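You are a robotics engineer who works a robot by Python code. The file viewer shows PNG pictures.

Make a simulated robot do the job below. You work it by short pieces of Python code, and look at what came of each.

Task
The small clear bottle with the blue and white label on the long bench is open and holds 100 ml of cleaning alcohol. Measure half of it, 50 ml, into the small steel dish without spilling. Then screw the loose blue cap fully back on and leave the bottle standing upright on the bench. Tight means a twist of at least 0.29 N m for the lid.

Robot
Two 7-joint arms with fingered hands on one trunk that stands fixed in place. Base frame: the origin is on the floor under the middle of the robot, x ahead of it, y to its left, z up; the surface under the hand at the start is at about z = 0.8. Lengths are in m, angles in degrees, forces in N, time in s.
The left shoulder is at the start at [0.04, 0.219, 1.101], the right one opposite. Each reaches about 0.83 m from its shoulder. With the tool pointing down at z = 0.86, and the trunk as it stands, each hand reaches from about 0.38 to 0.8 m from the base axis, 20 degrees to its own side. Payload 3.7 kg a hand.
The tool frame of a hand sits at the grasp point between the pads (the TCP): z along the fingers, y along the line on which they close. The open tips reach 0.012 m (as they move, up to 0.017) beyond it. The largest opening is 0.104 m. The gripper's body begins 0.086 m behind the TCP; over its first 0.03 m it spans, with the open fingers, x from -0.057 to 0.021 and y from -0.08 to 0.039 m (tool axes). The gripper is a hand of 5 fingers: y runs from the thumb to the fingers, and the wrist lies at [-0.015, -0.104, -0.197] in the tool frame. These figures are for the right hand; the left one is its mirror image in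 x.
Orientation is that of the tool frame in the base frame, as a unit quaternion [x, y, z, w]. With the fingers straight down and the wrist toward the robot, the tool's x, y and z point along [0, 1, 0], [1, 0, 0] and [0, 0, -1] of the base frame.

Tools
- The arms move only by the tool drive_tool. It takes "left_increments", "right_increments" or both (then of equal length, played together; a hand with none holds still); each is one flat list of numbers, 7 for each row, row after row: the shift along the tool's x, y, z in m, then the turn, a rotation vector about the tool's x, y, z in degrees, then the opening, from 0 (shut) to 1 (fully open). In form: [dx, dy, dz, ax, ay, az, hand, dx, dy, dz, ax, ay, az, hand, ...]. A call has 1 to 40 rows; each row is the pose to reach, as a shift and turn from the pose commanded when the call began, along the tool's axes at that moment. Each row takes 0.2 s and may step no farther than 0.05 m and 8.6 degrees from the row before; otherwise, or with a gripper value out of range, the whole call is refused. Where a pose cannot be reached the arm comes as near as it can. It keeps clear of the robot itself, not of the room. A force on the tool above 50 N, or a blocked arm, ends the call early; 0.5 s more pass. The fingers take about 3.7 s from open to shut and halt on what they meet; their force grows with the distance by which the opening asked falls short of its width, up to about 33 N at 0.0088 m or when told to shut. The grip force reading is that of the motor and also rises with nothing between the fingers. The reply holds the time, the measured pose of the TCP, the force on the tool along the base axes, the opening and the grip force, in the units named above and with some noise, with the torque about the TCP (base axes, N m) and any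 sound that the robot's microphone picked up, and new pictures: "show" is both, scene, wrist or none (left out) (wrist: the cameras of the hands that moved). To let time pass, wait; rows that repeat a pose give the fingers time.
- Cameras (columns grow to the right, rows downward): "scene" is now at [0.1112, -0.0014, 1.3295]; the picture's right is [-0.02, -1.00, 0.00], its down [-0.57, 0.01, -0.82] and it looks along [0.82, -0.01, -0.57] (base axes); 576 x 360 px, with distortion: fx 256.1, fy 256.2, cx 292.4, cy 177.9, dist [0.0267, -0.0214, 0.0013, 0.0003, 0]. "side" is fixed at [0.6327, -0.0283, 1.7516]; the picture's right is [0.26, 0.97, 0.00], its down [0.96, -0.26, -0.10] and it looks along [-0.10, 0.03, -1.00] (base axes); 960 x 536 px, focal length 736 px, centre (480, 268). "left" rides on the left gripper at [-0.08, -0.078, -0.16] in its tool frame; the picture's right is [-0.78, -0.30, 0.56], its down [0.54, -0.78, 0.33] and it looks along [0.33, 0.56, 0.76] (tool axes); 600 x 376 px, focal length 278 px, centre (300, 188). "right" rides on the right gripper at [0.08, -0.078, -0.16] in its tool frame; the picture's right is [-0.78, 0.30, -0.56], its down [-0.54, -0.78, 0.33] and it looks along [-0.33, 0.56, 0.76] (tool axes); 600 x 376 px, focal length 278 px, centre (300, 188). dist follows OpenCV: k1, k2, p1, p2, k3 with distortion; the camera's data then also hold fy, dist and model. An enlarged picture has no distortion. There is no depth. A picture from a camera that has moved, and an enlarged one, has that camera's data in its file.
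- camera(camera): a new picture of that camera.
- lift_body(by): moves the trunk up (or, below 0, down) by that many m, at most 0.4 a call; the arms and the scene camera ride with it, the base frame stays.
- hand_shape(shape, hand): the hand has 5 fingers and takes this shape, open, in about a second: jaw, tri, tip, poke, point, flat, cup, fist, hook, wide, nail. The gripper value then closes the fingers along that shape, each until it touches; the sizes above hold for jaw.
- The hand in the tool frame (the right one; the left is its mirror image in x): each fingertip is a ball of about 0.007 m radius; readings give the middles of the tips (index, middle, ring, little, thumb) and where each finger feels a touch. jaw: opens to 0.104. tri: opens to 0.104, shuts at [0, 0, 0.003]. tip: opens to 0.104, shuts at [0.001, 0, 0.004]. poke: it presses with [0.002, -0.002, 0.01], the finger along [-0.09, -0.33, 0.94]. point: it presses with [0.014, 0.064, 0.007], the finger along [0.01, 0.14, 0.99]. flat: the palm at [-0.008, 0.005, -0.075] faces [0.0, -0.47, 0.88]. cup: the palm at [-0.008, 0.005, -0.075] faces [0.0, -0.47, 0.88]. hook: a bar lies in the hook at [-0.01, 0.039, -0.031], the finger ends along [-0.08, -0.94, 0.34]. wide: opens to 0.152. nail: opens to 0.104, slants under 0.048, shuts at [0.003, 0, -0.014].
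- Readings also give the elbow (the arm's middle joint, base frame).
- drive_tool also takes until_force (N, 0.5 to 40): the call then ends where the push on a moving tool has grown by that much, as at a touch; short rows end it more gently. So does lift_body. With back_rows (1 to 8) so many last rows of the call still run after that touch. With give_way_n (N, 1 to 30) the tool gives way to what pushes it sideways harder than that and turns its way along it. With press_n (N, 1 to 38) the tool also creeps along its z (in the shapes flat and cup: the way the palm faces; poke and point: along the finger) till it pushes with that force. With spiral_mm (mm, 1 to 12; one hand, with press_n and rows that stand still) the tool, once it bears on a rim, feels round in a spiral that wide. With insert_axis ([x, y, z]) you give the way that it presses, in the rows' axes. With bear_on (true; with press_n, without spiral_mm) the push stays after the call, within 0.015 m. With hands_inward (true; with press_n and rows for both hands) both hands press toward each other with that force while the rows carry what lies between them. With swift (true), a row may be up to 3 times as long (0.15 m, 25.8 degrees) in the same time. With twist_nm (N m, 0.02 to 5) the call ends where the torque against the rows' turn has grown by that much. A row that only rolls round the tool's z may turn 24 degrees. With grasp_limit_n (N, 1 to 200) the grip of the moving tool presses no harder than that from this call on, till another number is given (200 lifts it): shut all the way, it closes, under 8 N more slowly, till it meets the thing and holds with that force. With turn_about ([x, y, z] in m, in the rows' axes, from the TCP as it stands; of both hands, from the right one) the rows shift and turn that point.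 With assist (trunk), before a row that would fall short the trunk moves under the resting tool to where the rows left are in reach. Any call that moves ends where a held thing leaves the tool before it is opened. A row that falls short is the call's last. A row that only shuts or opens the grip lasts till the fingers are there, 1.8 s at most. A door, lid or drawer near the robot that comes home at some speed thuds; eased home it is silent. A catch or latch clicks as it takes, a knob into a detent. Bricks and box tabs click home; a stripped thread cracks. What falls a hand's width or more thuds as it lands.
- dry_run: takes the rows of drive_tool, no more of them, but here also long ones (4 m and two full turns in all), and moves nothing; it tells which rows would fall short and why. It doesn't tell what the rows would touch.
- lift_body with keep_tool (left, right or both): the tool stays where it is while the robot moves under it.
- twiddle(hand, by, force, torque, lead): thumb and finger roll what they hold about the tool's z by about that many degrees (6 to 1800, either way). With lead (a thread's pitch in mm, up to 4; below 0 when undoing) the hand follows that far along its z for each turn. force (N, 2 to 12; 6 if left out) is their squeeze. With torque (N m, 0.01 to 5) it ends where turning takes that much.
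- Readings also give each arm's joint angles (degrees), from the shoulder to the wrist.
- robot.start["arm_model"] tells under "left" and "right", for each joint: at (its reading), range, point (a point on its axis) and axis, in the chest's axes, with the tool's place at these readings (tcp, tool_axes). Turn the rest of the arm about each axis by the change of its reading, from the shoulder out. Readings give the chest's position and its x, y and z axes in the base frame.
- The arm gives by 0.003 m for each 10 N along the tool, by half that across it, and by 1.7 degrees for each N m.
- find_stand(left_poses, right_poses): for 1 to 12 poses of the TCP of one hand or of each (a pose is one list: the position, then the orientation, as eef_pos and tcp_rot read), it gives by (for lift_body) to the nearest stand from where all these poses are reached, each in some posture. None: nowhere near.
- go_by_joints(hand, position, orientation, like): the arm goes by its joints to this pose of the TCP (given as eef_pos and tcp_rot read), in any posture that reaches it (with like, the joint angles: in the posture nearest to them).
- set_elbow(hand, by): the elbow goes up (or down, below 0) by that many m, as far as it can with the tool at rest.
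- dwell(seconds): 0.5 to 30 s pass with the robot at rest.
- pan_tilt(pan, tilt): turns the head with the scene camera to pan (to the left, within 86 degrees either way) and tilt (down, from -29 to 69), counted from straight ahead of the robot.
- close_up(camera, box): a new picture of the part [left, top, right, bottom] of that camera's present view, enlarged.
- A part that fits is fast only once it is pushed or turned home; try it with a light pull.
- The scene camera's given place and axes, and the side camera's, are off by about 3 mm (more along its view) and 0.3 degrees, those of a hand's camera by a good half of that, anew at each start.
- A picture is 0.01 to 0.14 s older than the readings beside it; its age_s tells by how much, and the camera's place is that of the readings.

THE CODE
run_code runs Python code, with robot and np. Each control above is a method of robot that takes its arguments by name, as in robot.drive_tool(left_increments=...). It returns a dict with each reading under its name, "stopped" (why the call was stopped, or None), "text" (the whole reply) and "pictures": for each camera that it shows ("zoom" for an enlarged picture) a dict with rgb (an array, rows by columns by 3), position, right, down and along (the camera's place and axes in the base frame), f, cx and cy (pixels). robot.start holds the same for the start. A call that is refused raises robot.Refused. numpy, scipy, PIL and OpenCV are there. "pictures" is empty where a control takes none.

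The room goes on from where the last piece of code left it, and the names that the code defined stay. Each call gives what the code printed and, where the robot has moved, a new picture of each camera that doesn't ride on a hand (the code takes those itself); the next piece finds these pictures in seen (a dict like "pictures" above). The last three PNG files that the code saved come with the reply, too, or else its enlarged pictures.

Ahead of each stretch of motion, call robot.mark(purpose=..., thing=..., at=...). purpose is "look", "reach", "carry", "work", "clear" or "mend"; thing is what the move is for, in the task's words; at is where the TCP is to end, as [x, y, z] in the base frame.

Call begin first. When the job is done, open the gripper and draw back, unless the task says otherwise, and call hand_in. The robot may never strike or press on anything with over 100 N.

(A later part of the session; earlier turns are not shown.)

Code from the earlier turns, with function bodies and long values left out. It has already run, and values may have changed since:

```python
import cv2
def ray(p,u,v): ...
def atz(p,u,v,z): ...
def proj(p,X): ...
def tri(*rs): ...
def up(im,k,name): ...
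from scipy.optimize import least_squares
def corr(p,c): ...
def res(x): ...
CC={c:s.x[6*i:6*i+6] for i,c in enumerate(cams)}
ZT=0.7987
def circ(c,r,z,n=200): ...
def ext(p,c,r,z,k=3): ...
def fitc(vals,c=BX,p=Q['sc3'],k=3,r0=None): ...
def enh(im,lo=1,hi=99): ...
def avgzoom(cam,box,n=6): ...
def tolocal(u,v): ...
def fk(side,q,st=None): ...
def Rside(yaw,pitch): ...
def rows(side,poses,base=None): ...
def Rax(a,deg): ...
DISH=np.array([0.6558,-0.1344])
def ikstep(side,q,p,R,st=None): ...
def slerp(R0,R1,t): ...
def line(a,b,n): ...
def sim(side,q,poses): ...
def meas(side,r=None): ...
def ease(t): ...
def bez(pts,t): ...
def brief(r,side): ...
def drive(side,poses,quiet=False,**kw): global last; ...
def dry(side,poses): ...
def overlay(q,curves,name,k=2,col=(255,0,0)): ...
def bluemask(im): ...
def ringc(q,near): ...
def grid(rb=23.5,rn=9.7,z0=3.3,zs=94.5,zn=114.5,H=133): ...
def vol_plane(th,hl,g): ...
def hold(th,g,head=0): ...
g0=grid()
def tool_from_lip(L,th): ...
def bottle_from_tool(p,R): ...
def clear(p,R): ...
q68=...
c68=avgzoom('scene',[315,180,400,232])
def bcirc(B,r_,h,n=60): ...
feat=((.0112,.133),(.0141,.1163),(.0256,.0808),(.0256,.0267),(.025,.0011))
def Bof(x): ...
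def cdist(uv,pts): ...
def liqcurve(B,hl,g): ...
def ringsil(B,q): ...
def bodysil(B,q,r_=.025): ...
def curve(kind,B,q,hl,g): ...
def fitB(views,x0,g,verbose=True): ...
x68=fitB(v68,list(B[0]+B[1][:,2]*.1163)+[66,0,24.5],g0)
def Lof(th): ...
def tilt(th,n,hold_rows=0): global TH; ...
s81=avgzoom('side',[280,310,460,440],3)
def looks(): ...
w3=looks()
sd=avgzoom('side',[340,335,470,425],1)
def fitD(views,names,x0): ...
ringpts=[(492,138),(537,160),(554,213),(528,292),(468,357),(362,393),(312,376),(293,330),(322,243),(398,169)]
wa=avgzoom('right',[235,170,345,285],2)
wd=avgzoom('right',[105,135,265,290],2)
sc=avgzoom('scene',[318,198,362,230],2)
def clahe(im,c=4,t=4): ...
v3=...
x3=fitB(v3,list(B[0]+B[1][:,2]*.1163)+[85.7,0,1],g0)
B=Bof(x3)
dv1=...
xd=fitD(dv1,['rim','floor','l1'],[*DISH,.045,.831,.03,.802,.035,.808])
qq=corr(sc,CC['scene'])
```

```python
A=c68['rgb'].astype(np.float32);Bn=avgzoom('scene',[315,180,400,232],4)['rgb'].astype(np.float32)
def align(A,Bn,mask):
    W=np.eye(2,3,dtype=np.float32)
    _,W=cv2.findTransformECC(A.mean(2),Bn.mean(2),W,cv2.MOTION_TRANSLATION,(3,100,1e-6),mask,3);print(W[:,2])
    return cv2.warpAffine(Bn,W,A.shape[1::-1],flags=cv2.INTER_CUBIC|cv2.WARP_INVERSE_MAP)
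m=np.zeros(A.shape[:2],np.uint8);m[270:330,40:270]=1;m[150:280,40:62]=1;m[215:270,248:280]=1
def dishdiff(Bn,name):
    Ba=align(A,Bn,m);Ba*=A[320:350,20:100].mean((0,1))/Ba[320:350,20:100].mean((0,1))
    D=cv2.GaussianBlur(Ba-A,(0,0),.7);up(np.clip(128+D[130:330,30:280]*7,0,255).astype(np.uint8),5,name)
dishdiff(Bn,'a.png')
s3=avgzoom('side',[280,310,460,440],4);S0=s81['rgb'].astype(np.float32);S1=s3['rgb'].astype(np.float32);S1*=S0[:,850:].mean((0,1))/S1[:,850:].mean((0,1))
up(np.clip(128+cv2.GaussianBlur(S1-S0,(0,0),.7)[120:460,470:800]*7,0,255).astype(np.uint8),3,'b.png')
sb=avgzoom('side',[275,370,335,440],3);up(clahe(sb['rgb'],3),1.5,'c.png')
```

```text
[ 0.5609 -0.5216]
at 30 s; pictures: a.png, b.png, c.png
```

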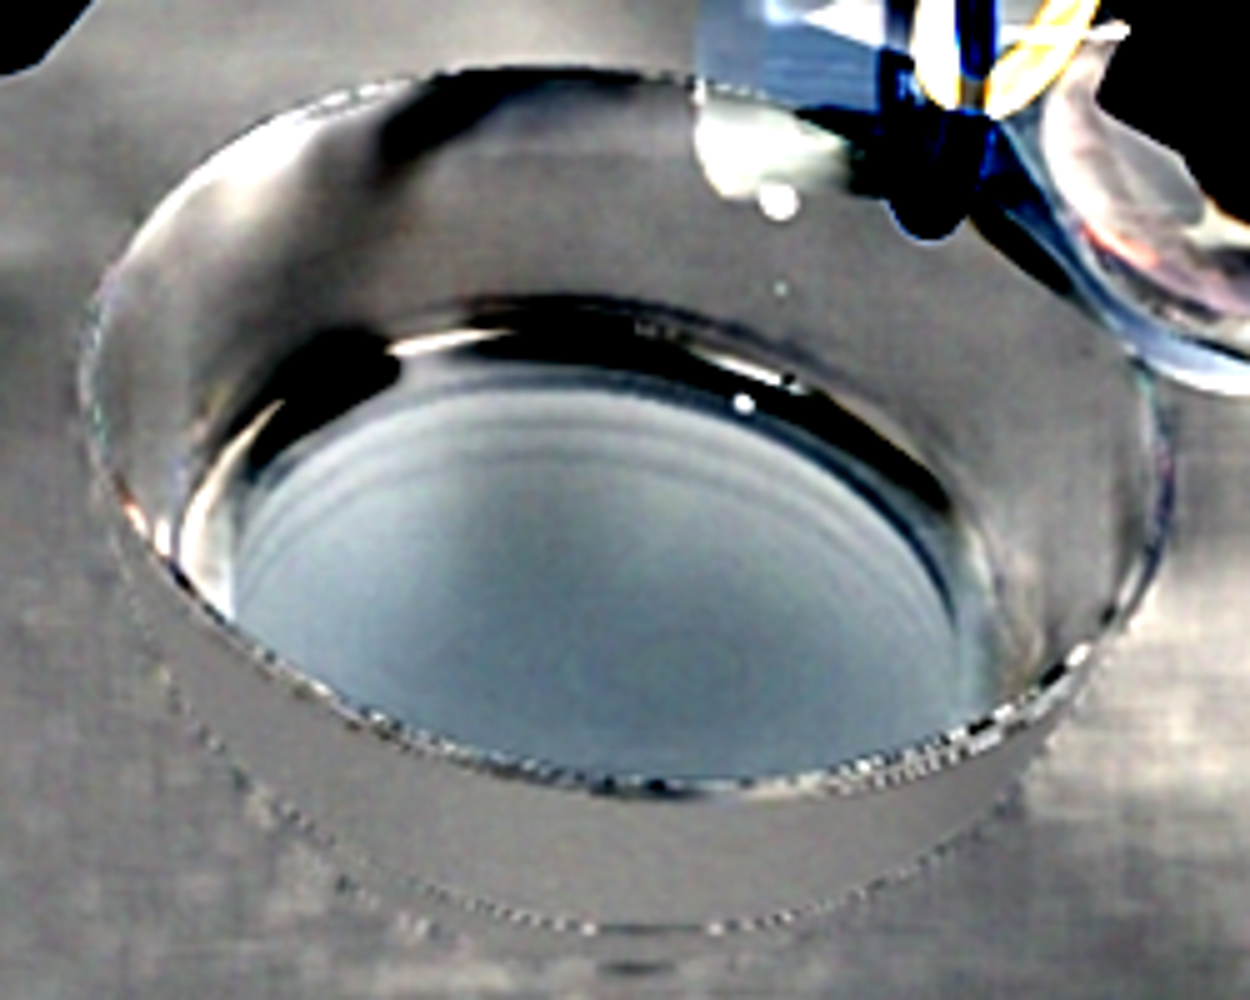

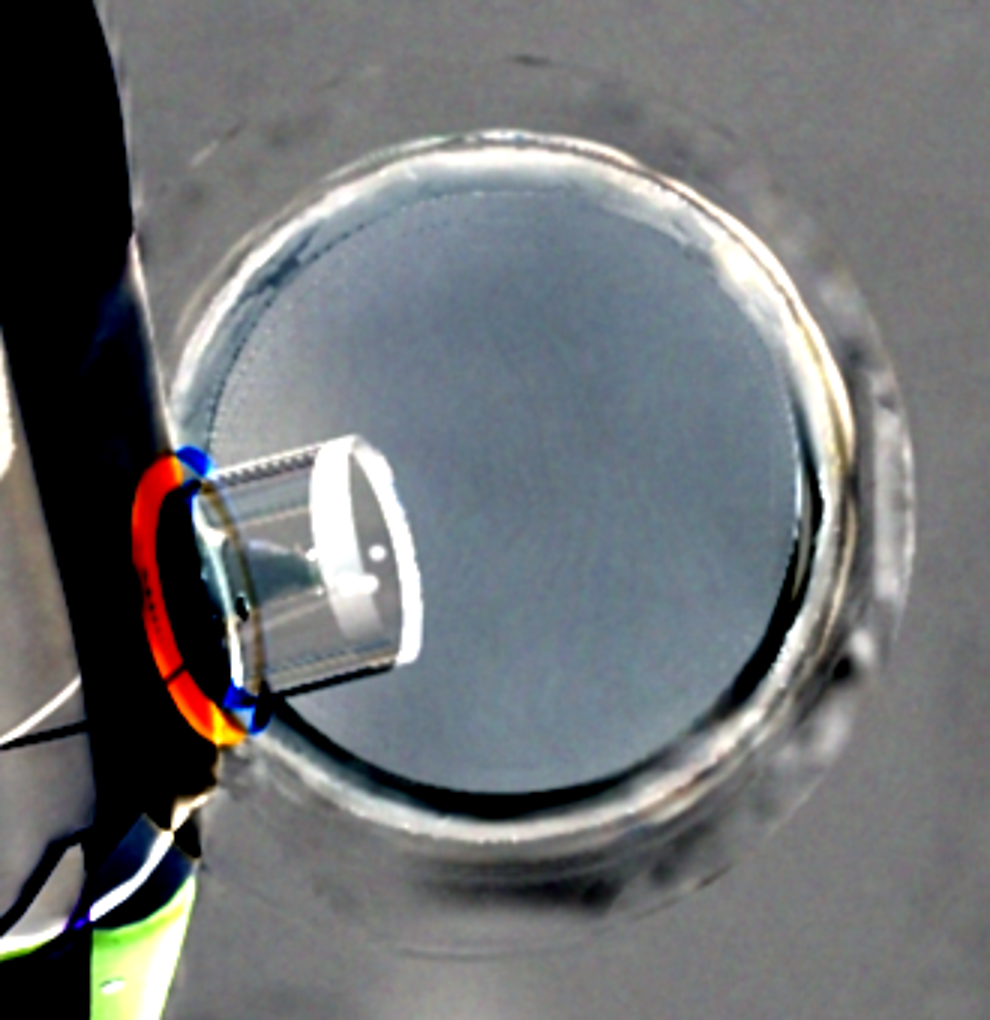

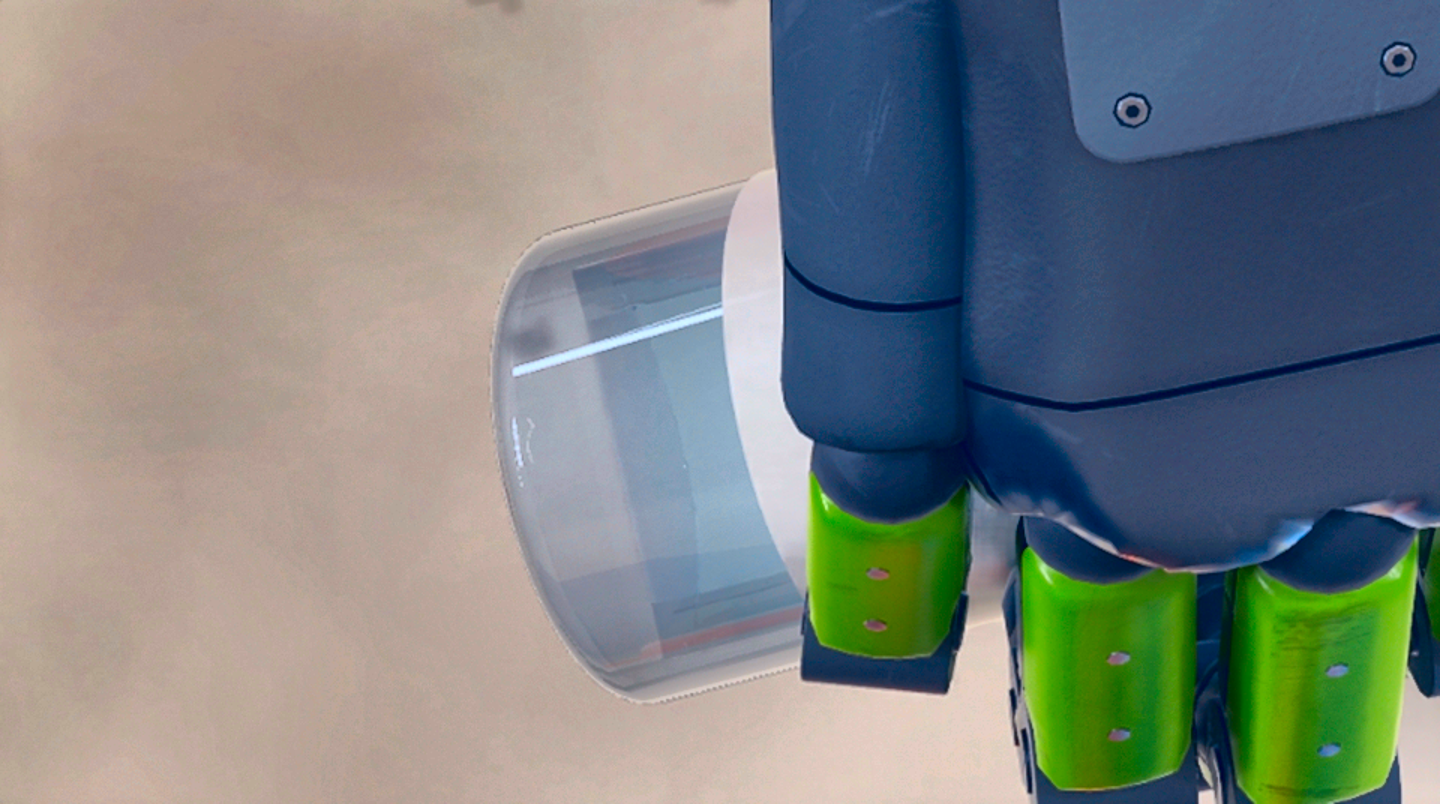

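```python
def nomtilt(r=None):
    b,Rb=bottle_from_tool(*meas('right',r));return np.degrees(np.arccos(Rb[2,2]))
def camtilt(q):
    # tilt of the bottle from the hand camera's axes (fixed in the hand as at the 68 degree fit)
    C=lambda q:np.stack([q['right'],q['down'],q['along']],1)
    return np.degrees(np.arccos((C(q)@C(q68).T@Bof(x68)[1][:,2])[2]))
print(nomtilt(),camtilt(wa))
tilt(90.9,12)
r=robot.dwell(seconds=6);last=r;brief(r,'right');print(nomtilt())
w4=looks();print(camtilt(w4[0]))
```

```text
87.86029813917175 85.44217153054258
t 32.7 stopped None
   right_eef_pos [0.6596, -0.1953, 0.8671]
   right_tcp_rot [0.704, 0.678, -0.058, 0.202]
   right_wrist_force [-0.1, -0.4, -0.4]
   right_wrist_torque [0.01, 0.0, 0.0]
   right_grip_width 0.0356
   right_gripper_force 19.8
   right_shape jaw
   right_fingertips [[0.0058, 0.0259, 0.0047], [-0.0116, 0.0272, 0.0056], [-0.0273, 0.0248, -0.0002], [-0.0427, 0.0197, -0.0116], [0.001, -0.0309, 0.0027]]
   right_touch [[0.0065, 0.0217, 0.0041], [-0.0107, 0.0218, 0.0041], [-0.0267, 0.0201, 0.0011], None, [0.0012, -0.0269, 0.0042]]
   right_joint angles [74.0, 28.9, -77.8, 82.1, -155.7, 77.6, -129.0]
   right_elbow [0.3182, -0.3561, 1.0247]
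   right joints allow a turn about the tool's z of [80.0, -40.0]
   chest position [0.0029, 0.0004, 1.1]
   err [ 0.3     0.6324 -1.1093] [ 0.0599  0.1159 -0.1858]
t 38.7 stopped None
   right_eef_pos [0.6595, -0.1953, 0.867]
   right_tcp_rot [0.704, 0.678, -0.058, 0.202]
   right_wrist_force [0.3, 0.5, -0.4]
   right_mean force [-0.02, -0.02, -0.79]
   right_wrist_torque [0.01, 0.01, 0.0]
   right_grip_width 0.0356
   right_gripper_force 19.8
   right_shape jaw
   right_fingertips [[0.0058, 0.0259, 0.0047], [-0.0116, 0.0272, 0.0056], [-0.0273, 0.0248, -0.0002], [-0.0427, 0.0197, -0.0116], [0.001, -0.0309, 0.0027]]
   right_touch [[0.0059, 0.0219, 0.0046], [-0.011, 0.0215, 0.0045], [-0.0265, 0.0201, 0.0017], None, [0.0011, -0.0262, 0.0038]]
   right_joint angles [74.0, 28.9, -77.8, 82.1, -155.7, 77.6, -129.0]
   right_elbow [0.3182, -0.3561, 1.0247]
   chest position [0.0029, 0.0004, 1.1]
90.84033222166671
88.57956994560921
at 39 s; pictures: scene, side, a.png, b.png, c.png
```

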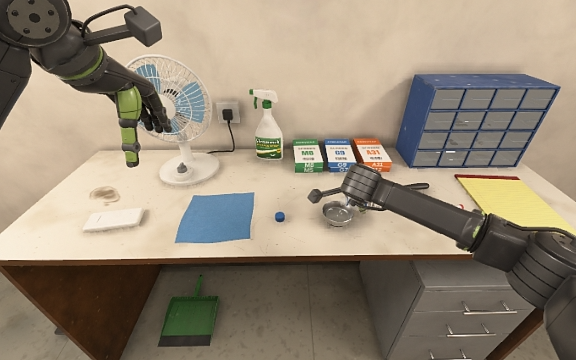

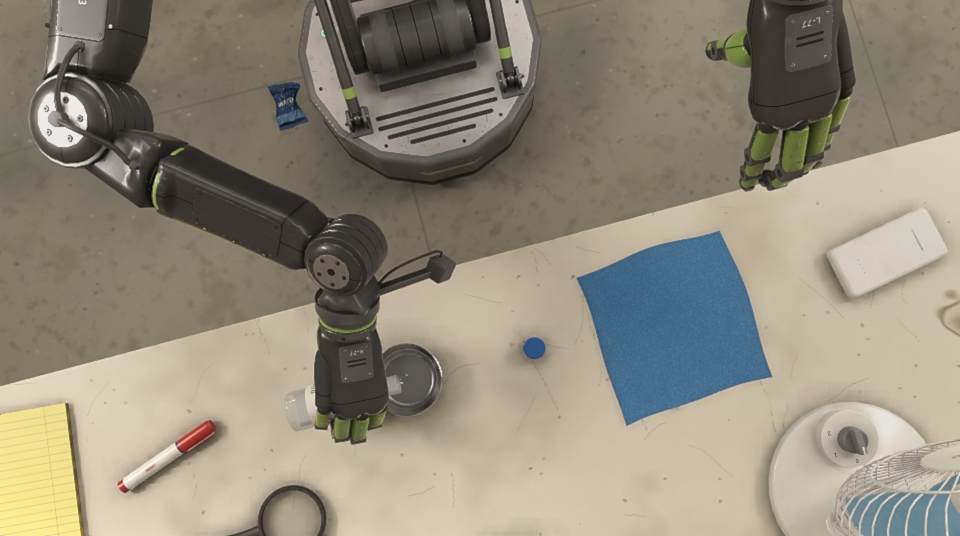

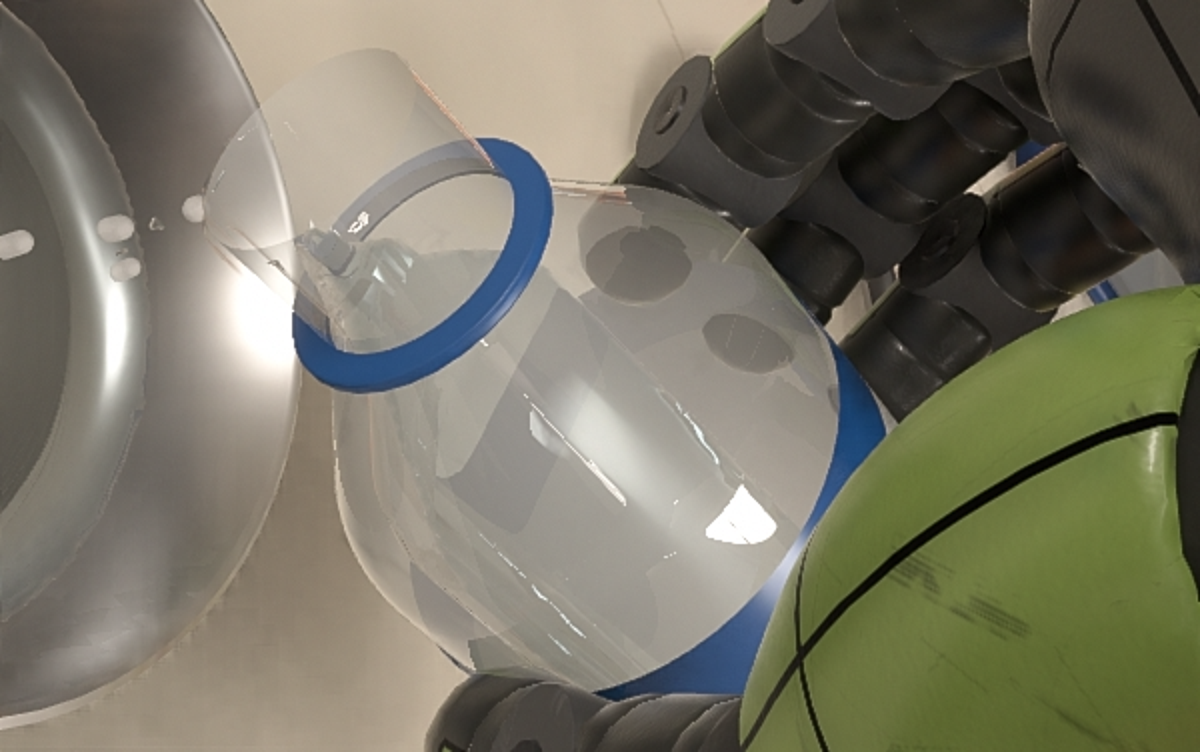

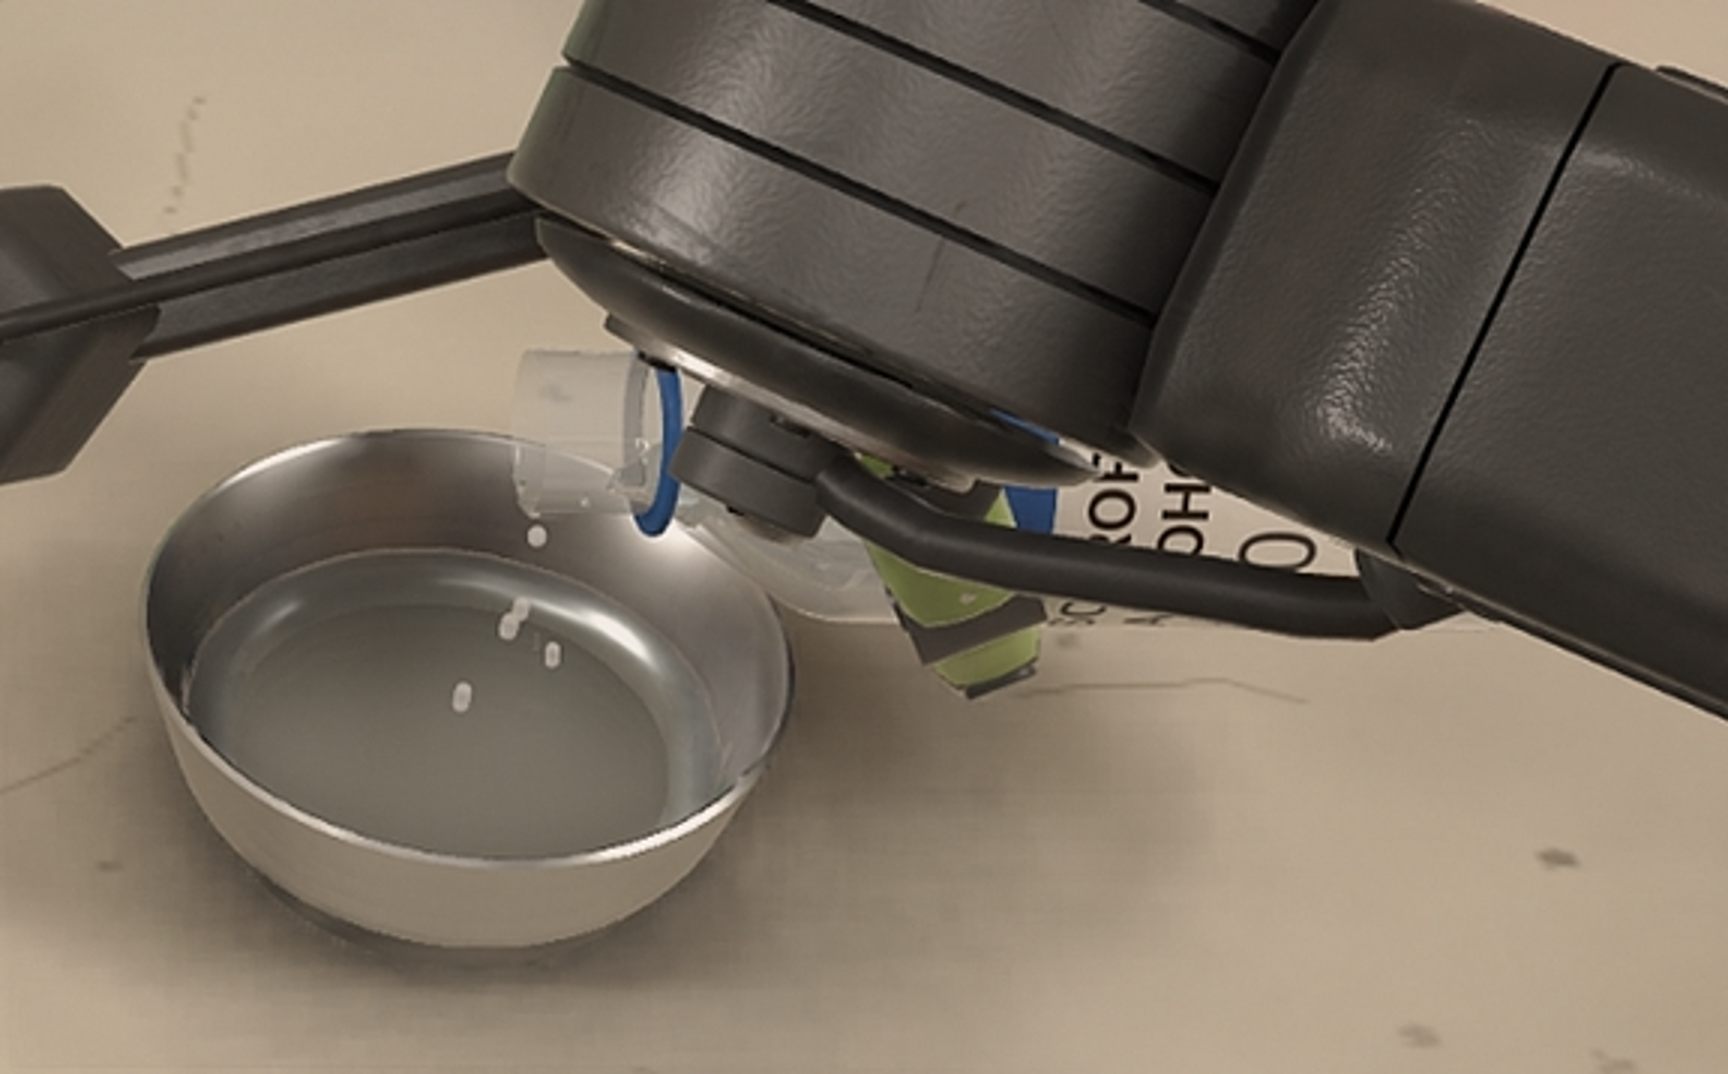

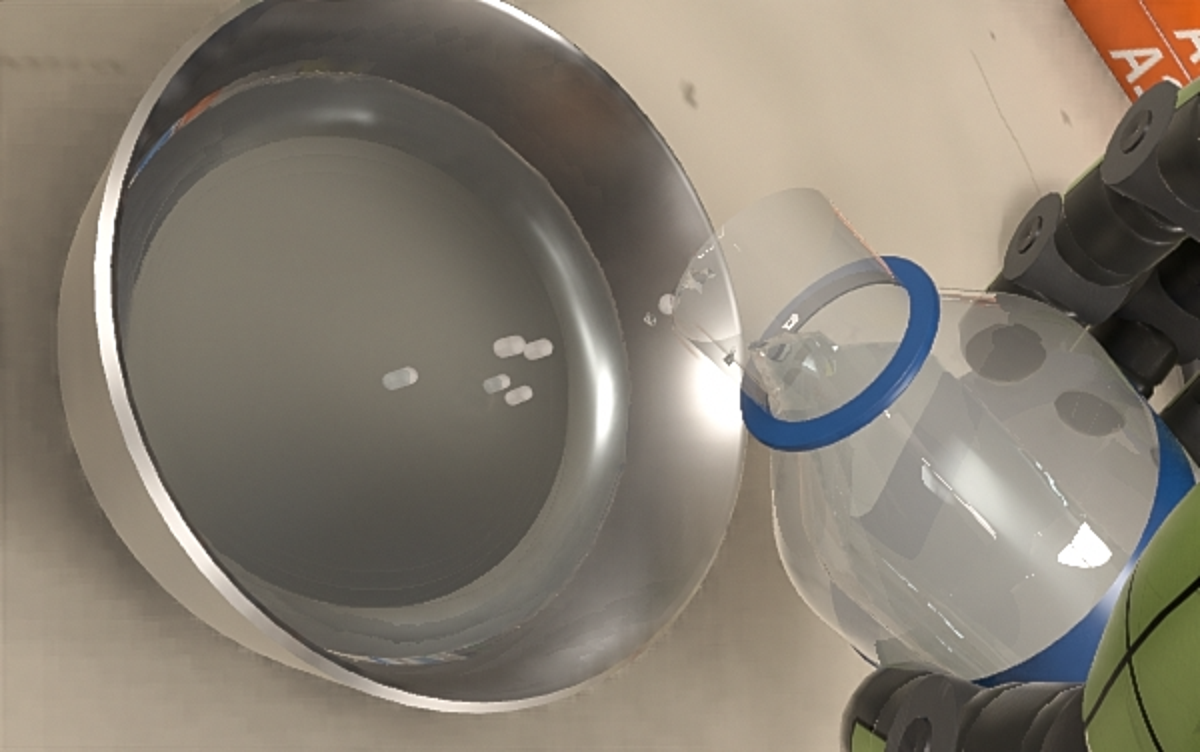

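```python
c4=avgzoom('scene',[315,180,400,232],3);dishdiff(c4['rgb'].astype(np.float32),'a.png')
def sidediff(name):
    s3=avgzoom('side',[280,310,460,440],3);S1=s3['rgb'].astype(np.float32);S1*=S0[:,850:].mean((0,1))/S1[:,850:].mean((0,1))
    up(np.clip(128+cv2.GaussianBlur(S1-S0,(0,0),.7)[120:460,470:800]*7,0,255).astype(np.uint8),3,name)
sidediff('b.png')
wd4=avgzoom('right',[105,125,265,285],2);up(clahe(wd4['rgb'],2),2.5,'c.png')
```

```text
[ 0.6143 -0.5144]
at 44 s; pictures: a.png, b.png, c.png
```

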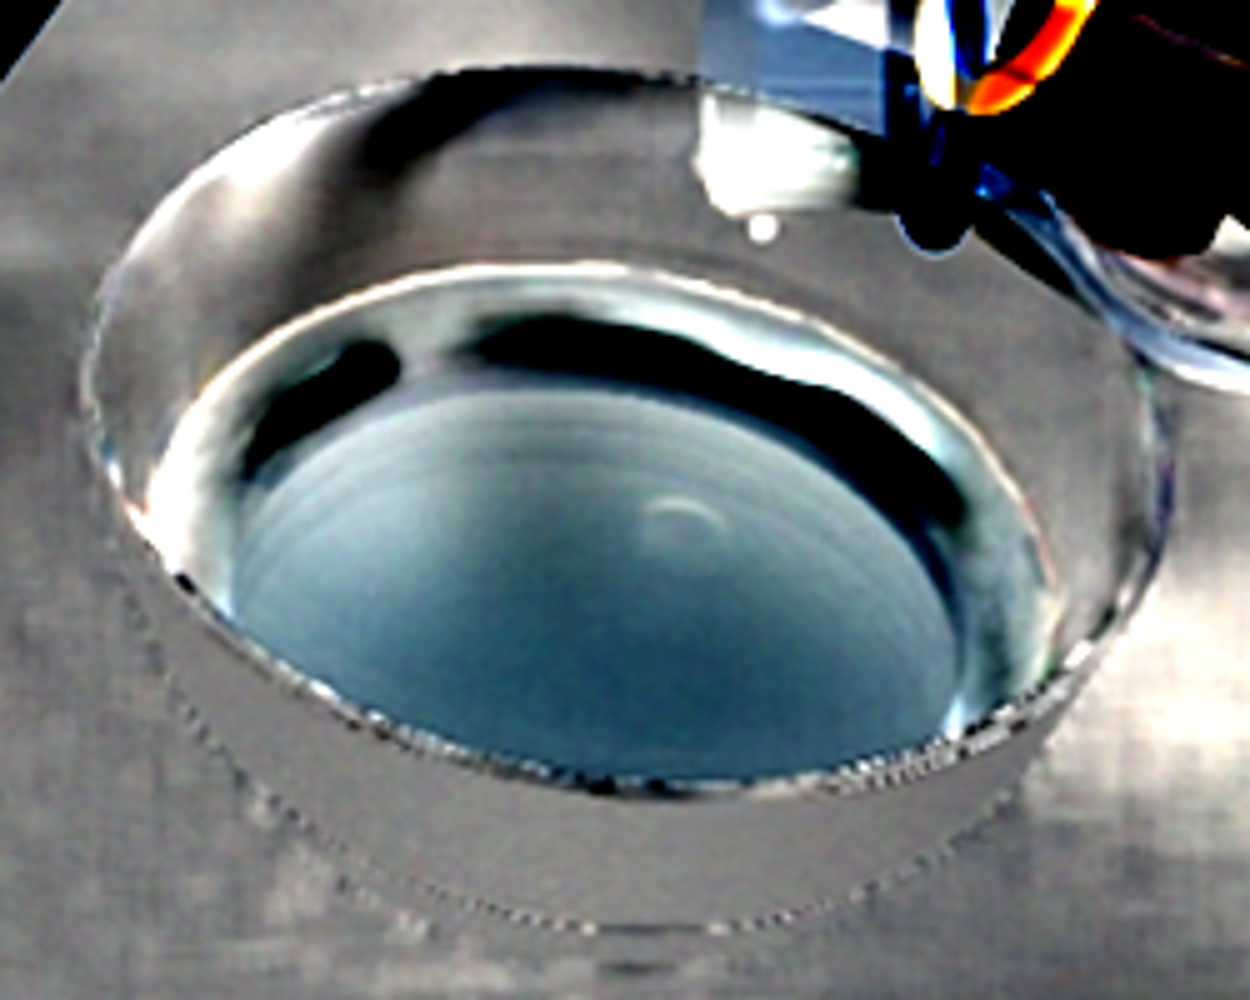

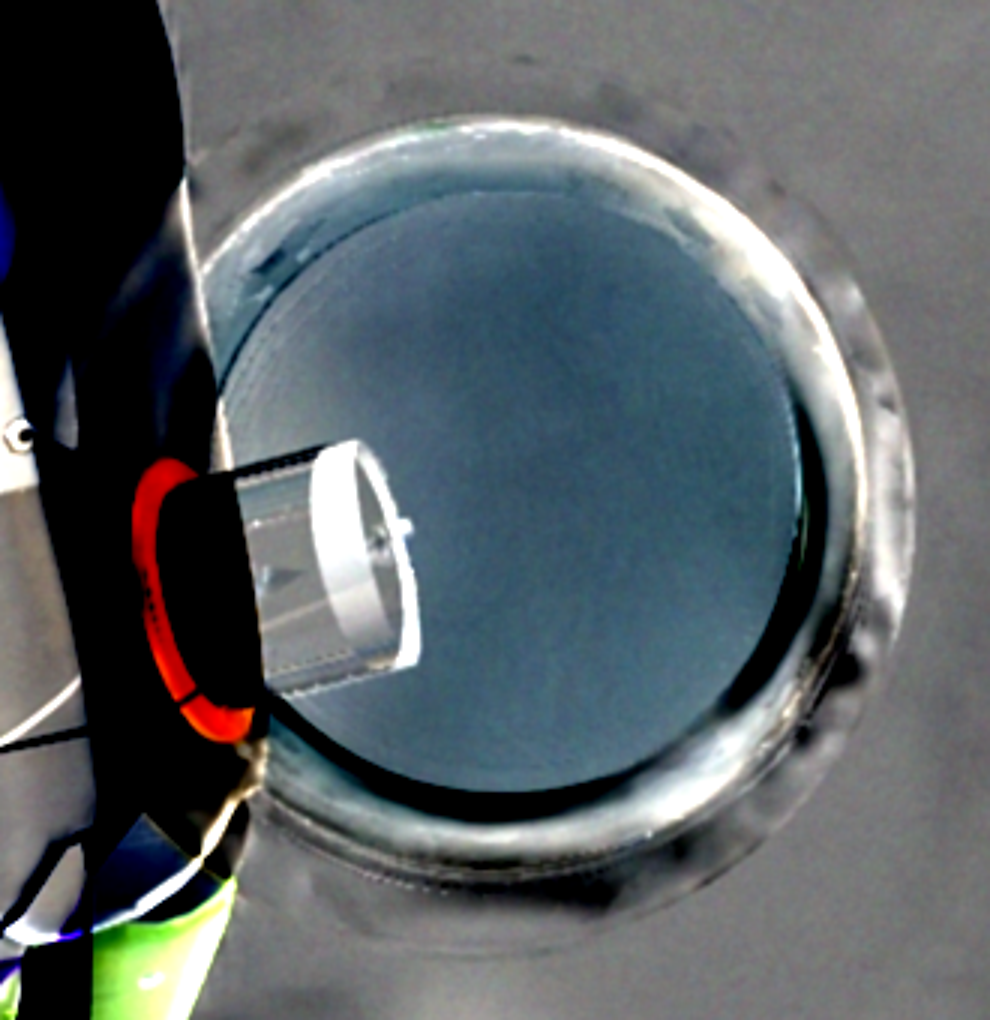

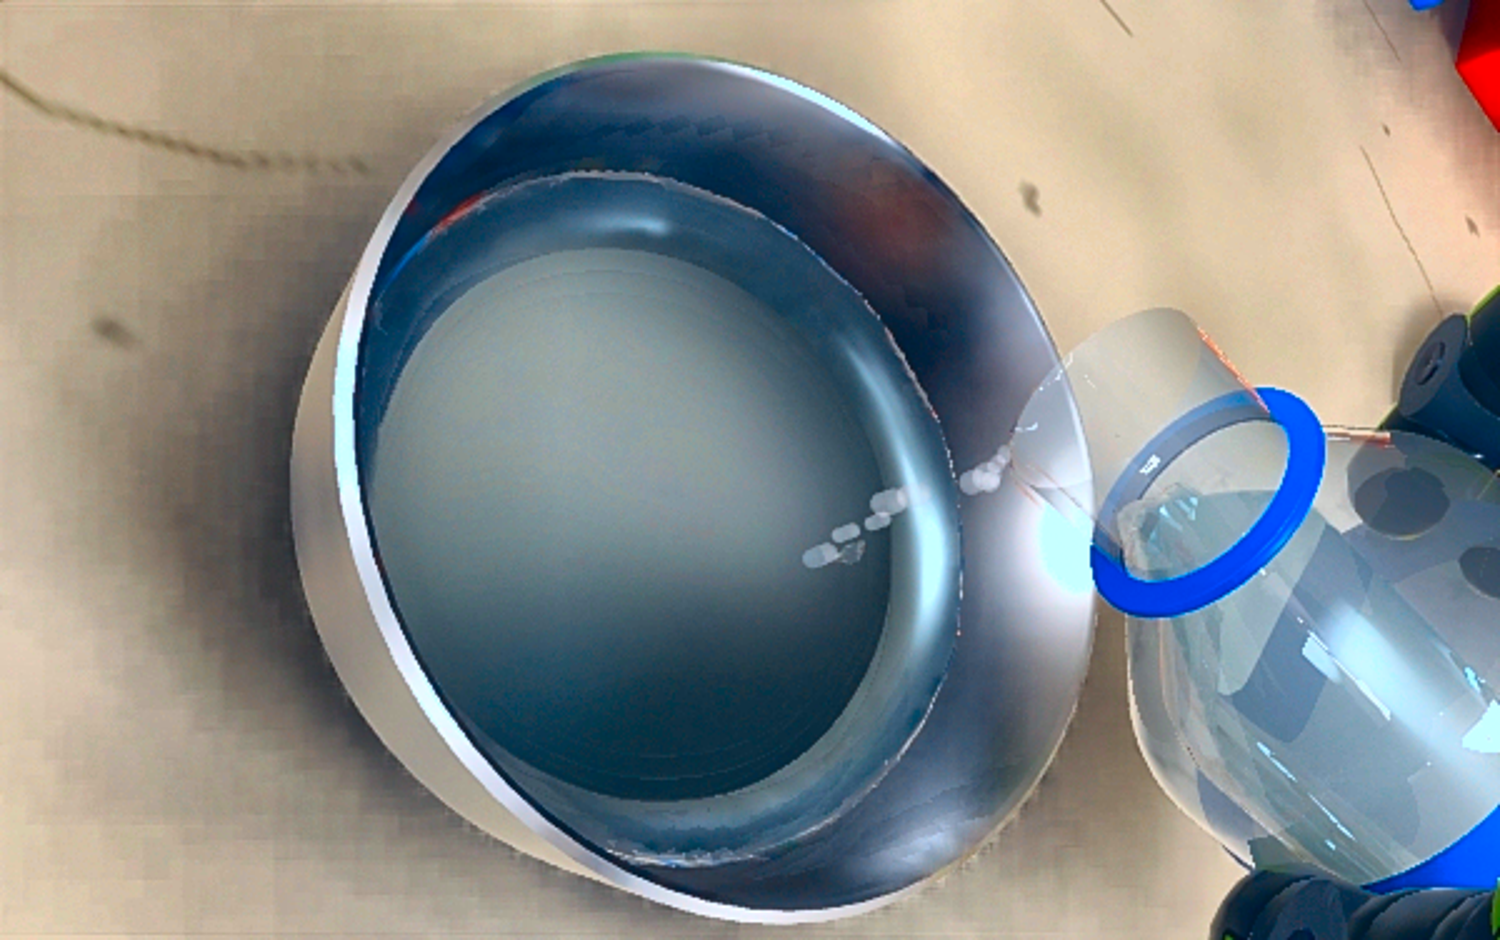

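```python
tilt(68,14)
r=robot.dwell(seconds=2);last=r;print(r['right_mean force'],nomtilt())
w5=looks();print(camtilt(w5[0]))
```

```text
t 46.6 stopped None
   right_eef_pos [0.6569, -0.1965, 0.865]
   right_tcp_rot [0.729, 0.677, 0.076, 0.061]
   right_wrist_force [-0.2, 0.4, -0.7]
   right_wrist_torque [0.0, -0.03, -0.01]
   right_grip_width 0.0356
   right_gripper_force 20.7
   right_shape jaw
   right_fingertips [[0.0058, 0.0259, 0.0047], [-0.0116, 0.0272, 0.0056], [-0.0273, 0.0248, -0.0002], [-0.0427, 0.0197, -0.0116], [0.001, -0.0309, 0.0027]]
   right_touch [[0.0059, 0.0219, 0.0041], [-0.0108, 0.0215, 0.0038], [-0.0261, 0.0197, 0.0011], None, [0.0014, -0.0274, 0.0044]]
   right_joint angles [69.2, 36.9, -68.9, 84.8, -144.1, 64.1, -124.6]
   right_elbow [0.29, -0.3955, 1.0133]
   right joints allow a turn about the tool's z of [100.0, -30.0]
   chest position [0.0028, 0.0002, 1.1]
   err [-0.9    -0.3461 -0.8842] [-0.3238  0.1068  0.0034]
[0.15, 0.13, -0.59] 68.32379345748362
65.99242854647505
at 49 s; pictures: scene, side, a.png, b.png, c.png
```

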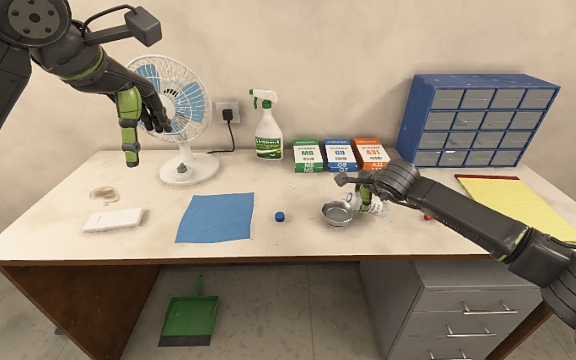

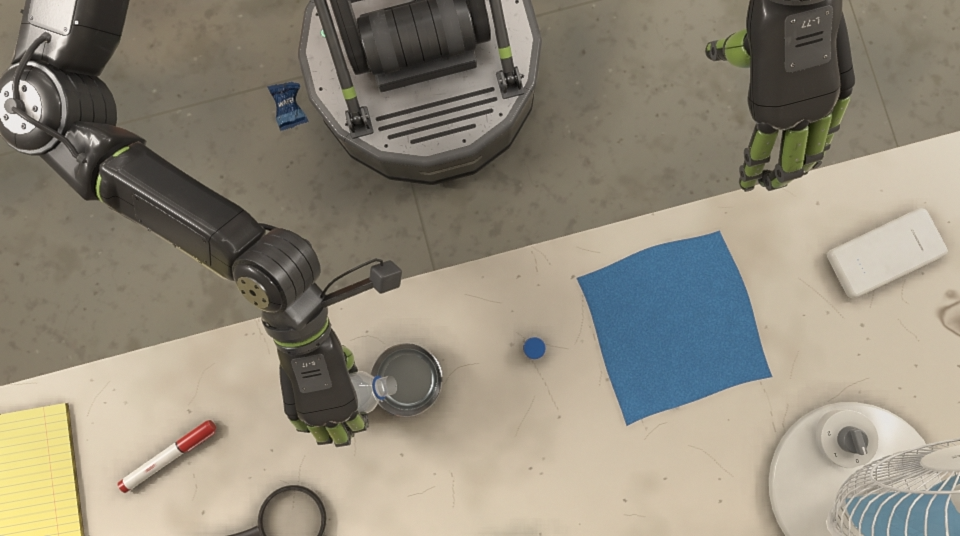

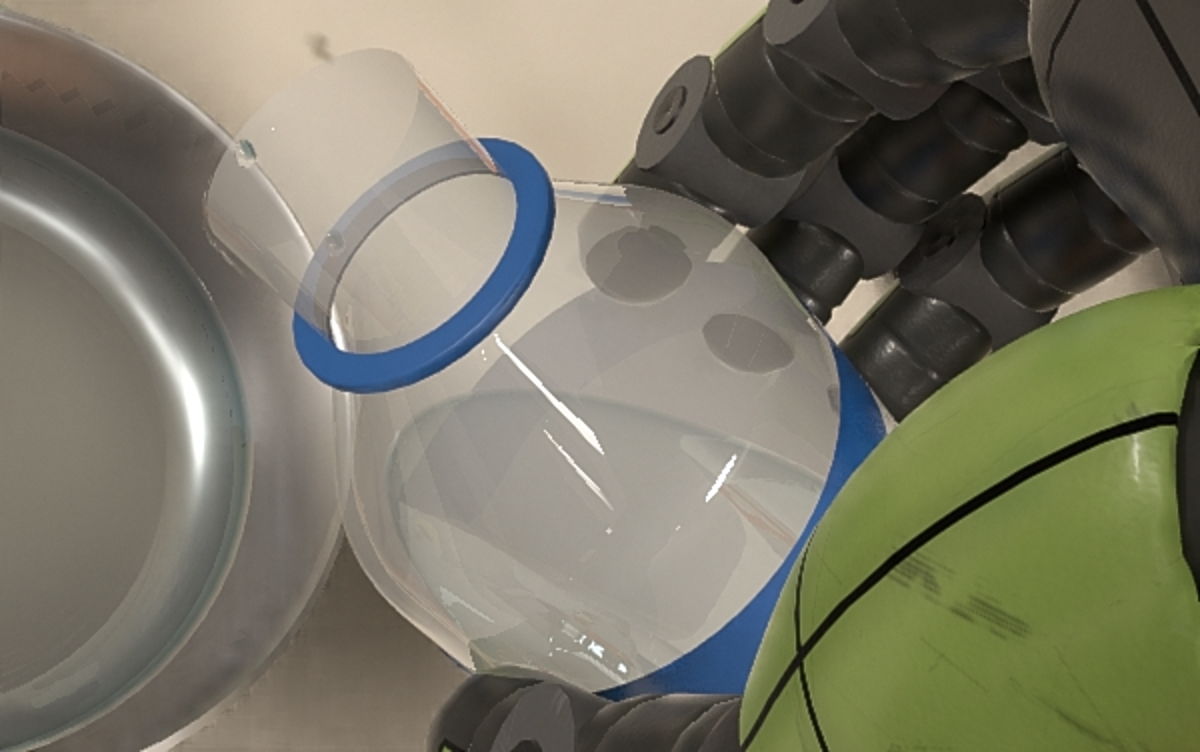

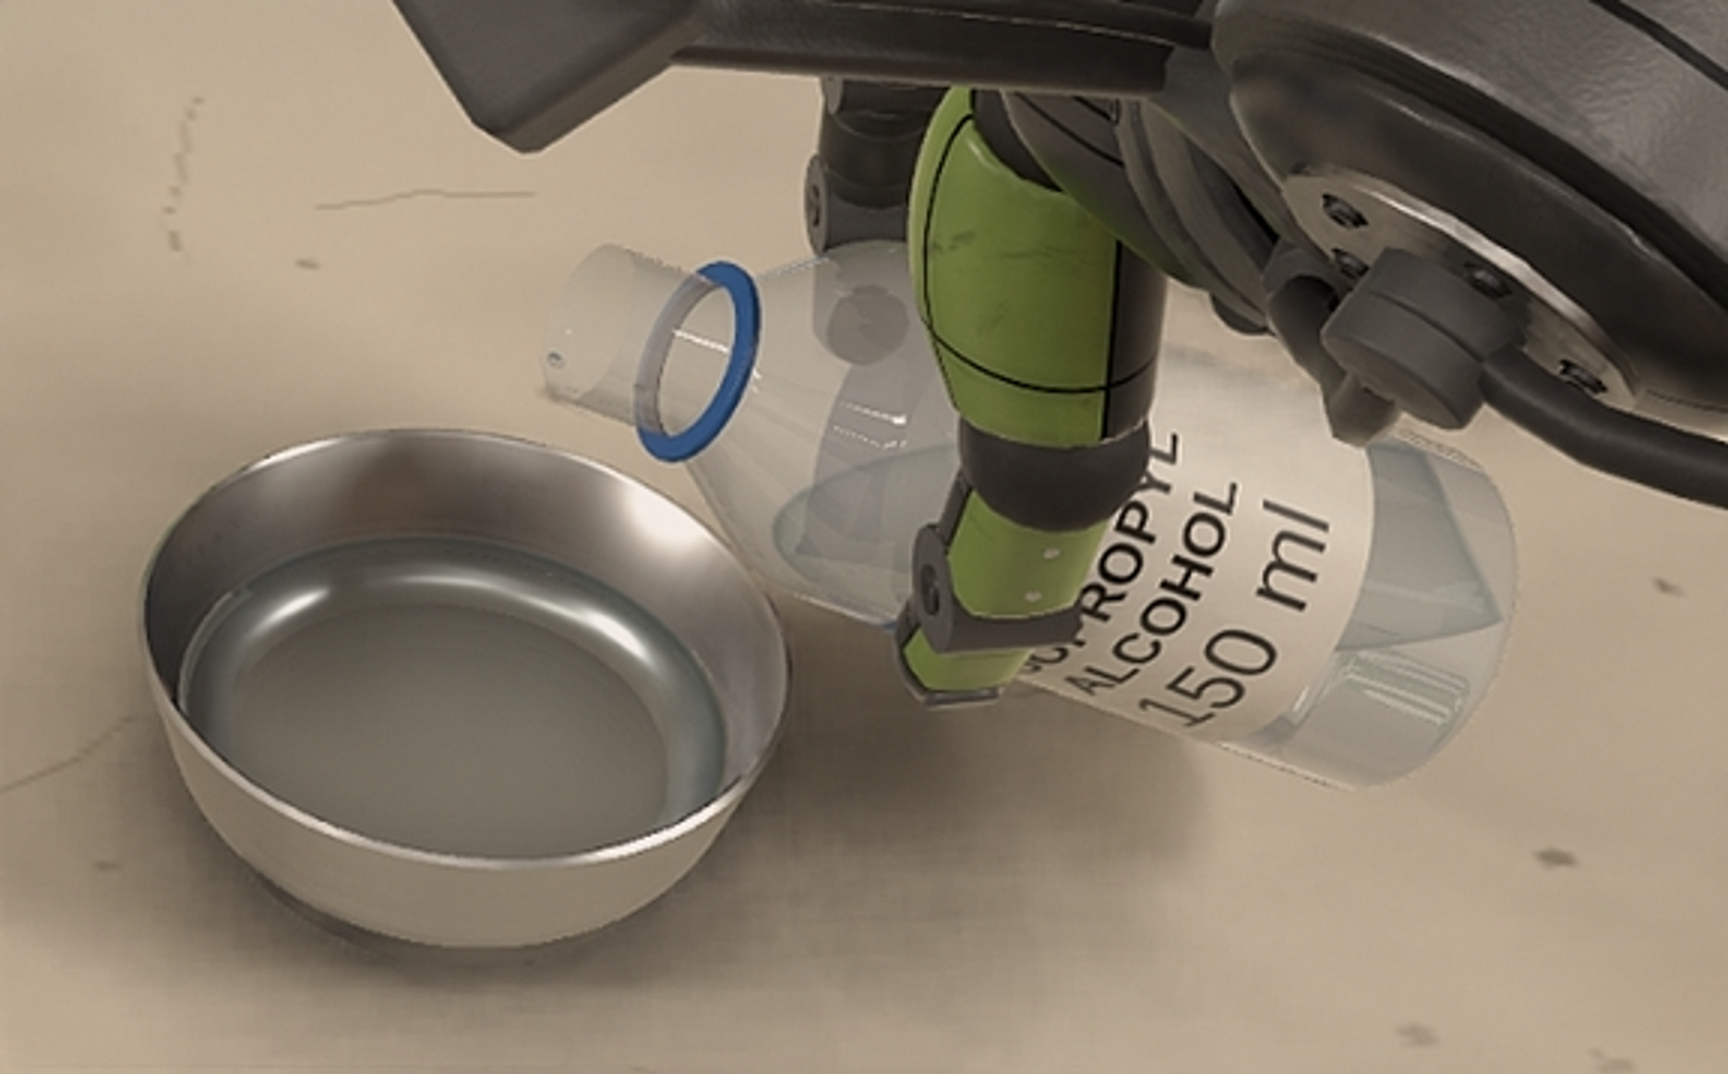

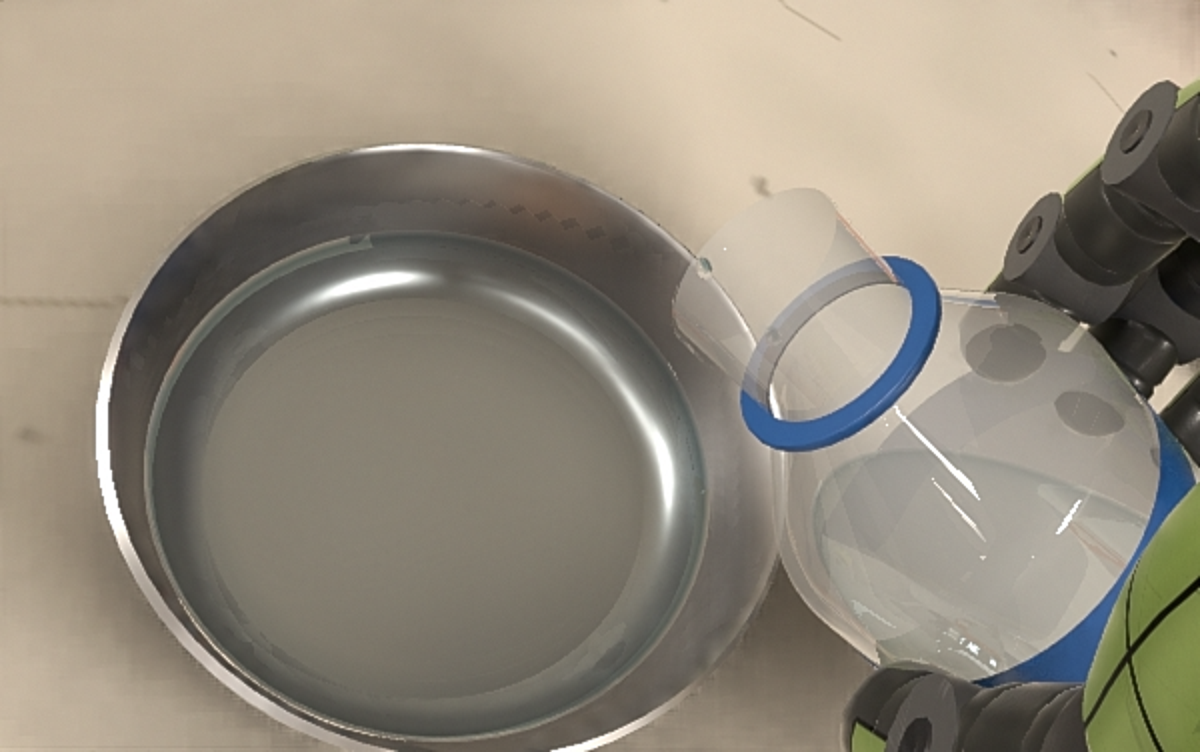

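```python
v5=[(corr(w5[1],CC['scene']),3,{'ring':[(724,261),(751,283),(761,322),(751,377),(718,437),(674,463),(644,449),(635,412),(651,332),(691,277)],
 'lbot':[(1368,452),(1374,502),(1367,567),(1346,632),(1311,690),(1266,725)],'lsil':[(1026,682),(1221,744),(877,626)],'body':[(1336,785),(1420,431),(1466,453)],
 'liq':[(1385,445),(1418,452),(1460,530),(1502,620),(1420,637),(1340,650),(772,532),(790,500),(840,468),(900,450),(950,443),(790,565),(835,592),(890,612)]}),
 (w5[0],2,{'ring':ringpts,'ltop':[(836,345),(841,400),(835,470),(812,535),(768,598),(713,648),(658,676),(600,691),(596,287),(536,324),(476,384),(436,459)],
 'liq':[(387,485),(398,440),(430,410),(480,395),(540,391),(620,402),(700,422),(770,450),(822,478),(402,550),(435,605),(470,643)]})]
x5=fitB(v5,list(x68[:3])+[66,0,14],g0);B=Bof(x5)
qq=dict(w5[0]);qq['position']=qq['position']+x5[9:12];qq['rgb']=clahe(qq['rgb'],2)
overlay(qq,[bcirc(B,*f) for f in feat[:3]]+[liqcurve(B,x5[5],g0)[::3]],'a.png')
qq=corr(w5[1],CC['scene']);qq['position']=qq['position']+x5[6:9];qq['rgb']=clahe(qq['rgb'],2)
overlay(qq,[bcirc(B,*f) for f in feat]+[liqcurve(B,x5[5],g0)[::3]],'b.png',3)
dv5=[(w5[2],2,{'rim':[(420,143),(550,167),(660,228),(775,570),(735,645),(670,710),(590,747),(290,720),(190,645),(120,540),(97,420),(125,310),(200,218),(300,162)],
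'l':[(420,230),(300,250),(205,320),(153,420),(150,510),(195,620),(290,705),(430,745),(560,720),(660,635),(708,500),(680,380),(610,295),(520,246)]}),
(corr(w5[1],CC['scene']),3,{'rim':[(139,610),(166,525),(250,462),(410,428),(560,453),(775,610),(794,680),(770,765),(680,835),(520,868),(350,845),(220,770)],
'l':[(430,535),(300,552),(215,605),(180,685),(560,560),(660,620),(715,695),(727,755)]})]
xd5=fitD(dv5,['rim','l'],[*DISH,.045,.831,.039,.815])
```

```text
0 ring [ 0.3  0.7  0.3  0.2  0.1 -0.  -0.2  0.2  0.2  0.5]
0 lbot [-0.2 -0.3 -0.1  0.2  0.5 -0. ]
0 lsil [-0.3  0.5  0.1]
0 body [-0.1 -0.1  0.4]
0 liq [ 0.1 -0.   0.4  0.3 -0.2  0.2  0.2 -0.2  0.4  0.4 -0.  -0.2 -0.3 -0.3]
1 ring [0.1 0.1 0.4 0.2 0.2 0.7 0.1 0.2 0.2 0.2]
1 ltop [ 0.1 -0.4 -0.1  0.3  0.4  0.4  0.  -0.5  0.   0.2  0.2 -0.1]
1 liq [-0.1 -0.1 -0.3 -0.3 -0.1  0.   0.3  0.3  0.   0.2  0.3  0.1]
x [ 0.654  -0.1611  0.8831 65.5666  0.2236 15.7487  0.0005  0.      0.0007
 -0.0006  0.0004 -0.0009] cost 29.7 vol 61.60768879303729 lip [ 0.654  -0.1415  0.8805]
0 rim [-0.1 -0.3 -0.4 -0.1  0.   0.4 -0.1 -0.5 -0.4 -0.   0.4  0.3  0.   0. ]
0 l [ 0.   0.3 -0.1 -0.2 -0.3 -0.   0.3  0.6  0.4 -0.6 -0.3  0.2  0.5  0.4]
1 rim [-0.3  0.5  0.2  0.1 -0.4 -0.   0.2  0.5  0.  -0.3  0.2 -0.2]
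1 l [-0.1  0.1  0.1 -0.3  0.1 -0.1 -0.4 -0.4]
[ 0.656  -0.1353] {'rim': (np.float64(45.3), np.float64(32.9)), 'l': (np.float64(38.6), np.float64(18.4))} [-0.0004  0.0002 -0.0008  0.0004 -0.0002  0.0006]
at 49 s; pictures: a.png, b.png
```

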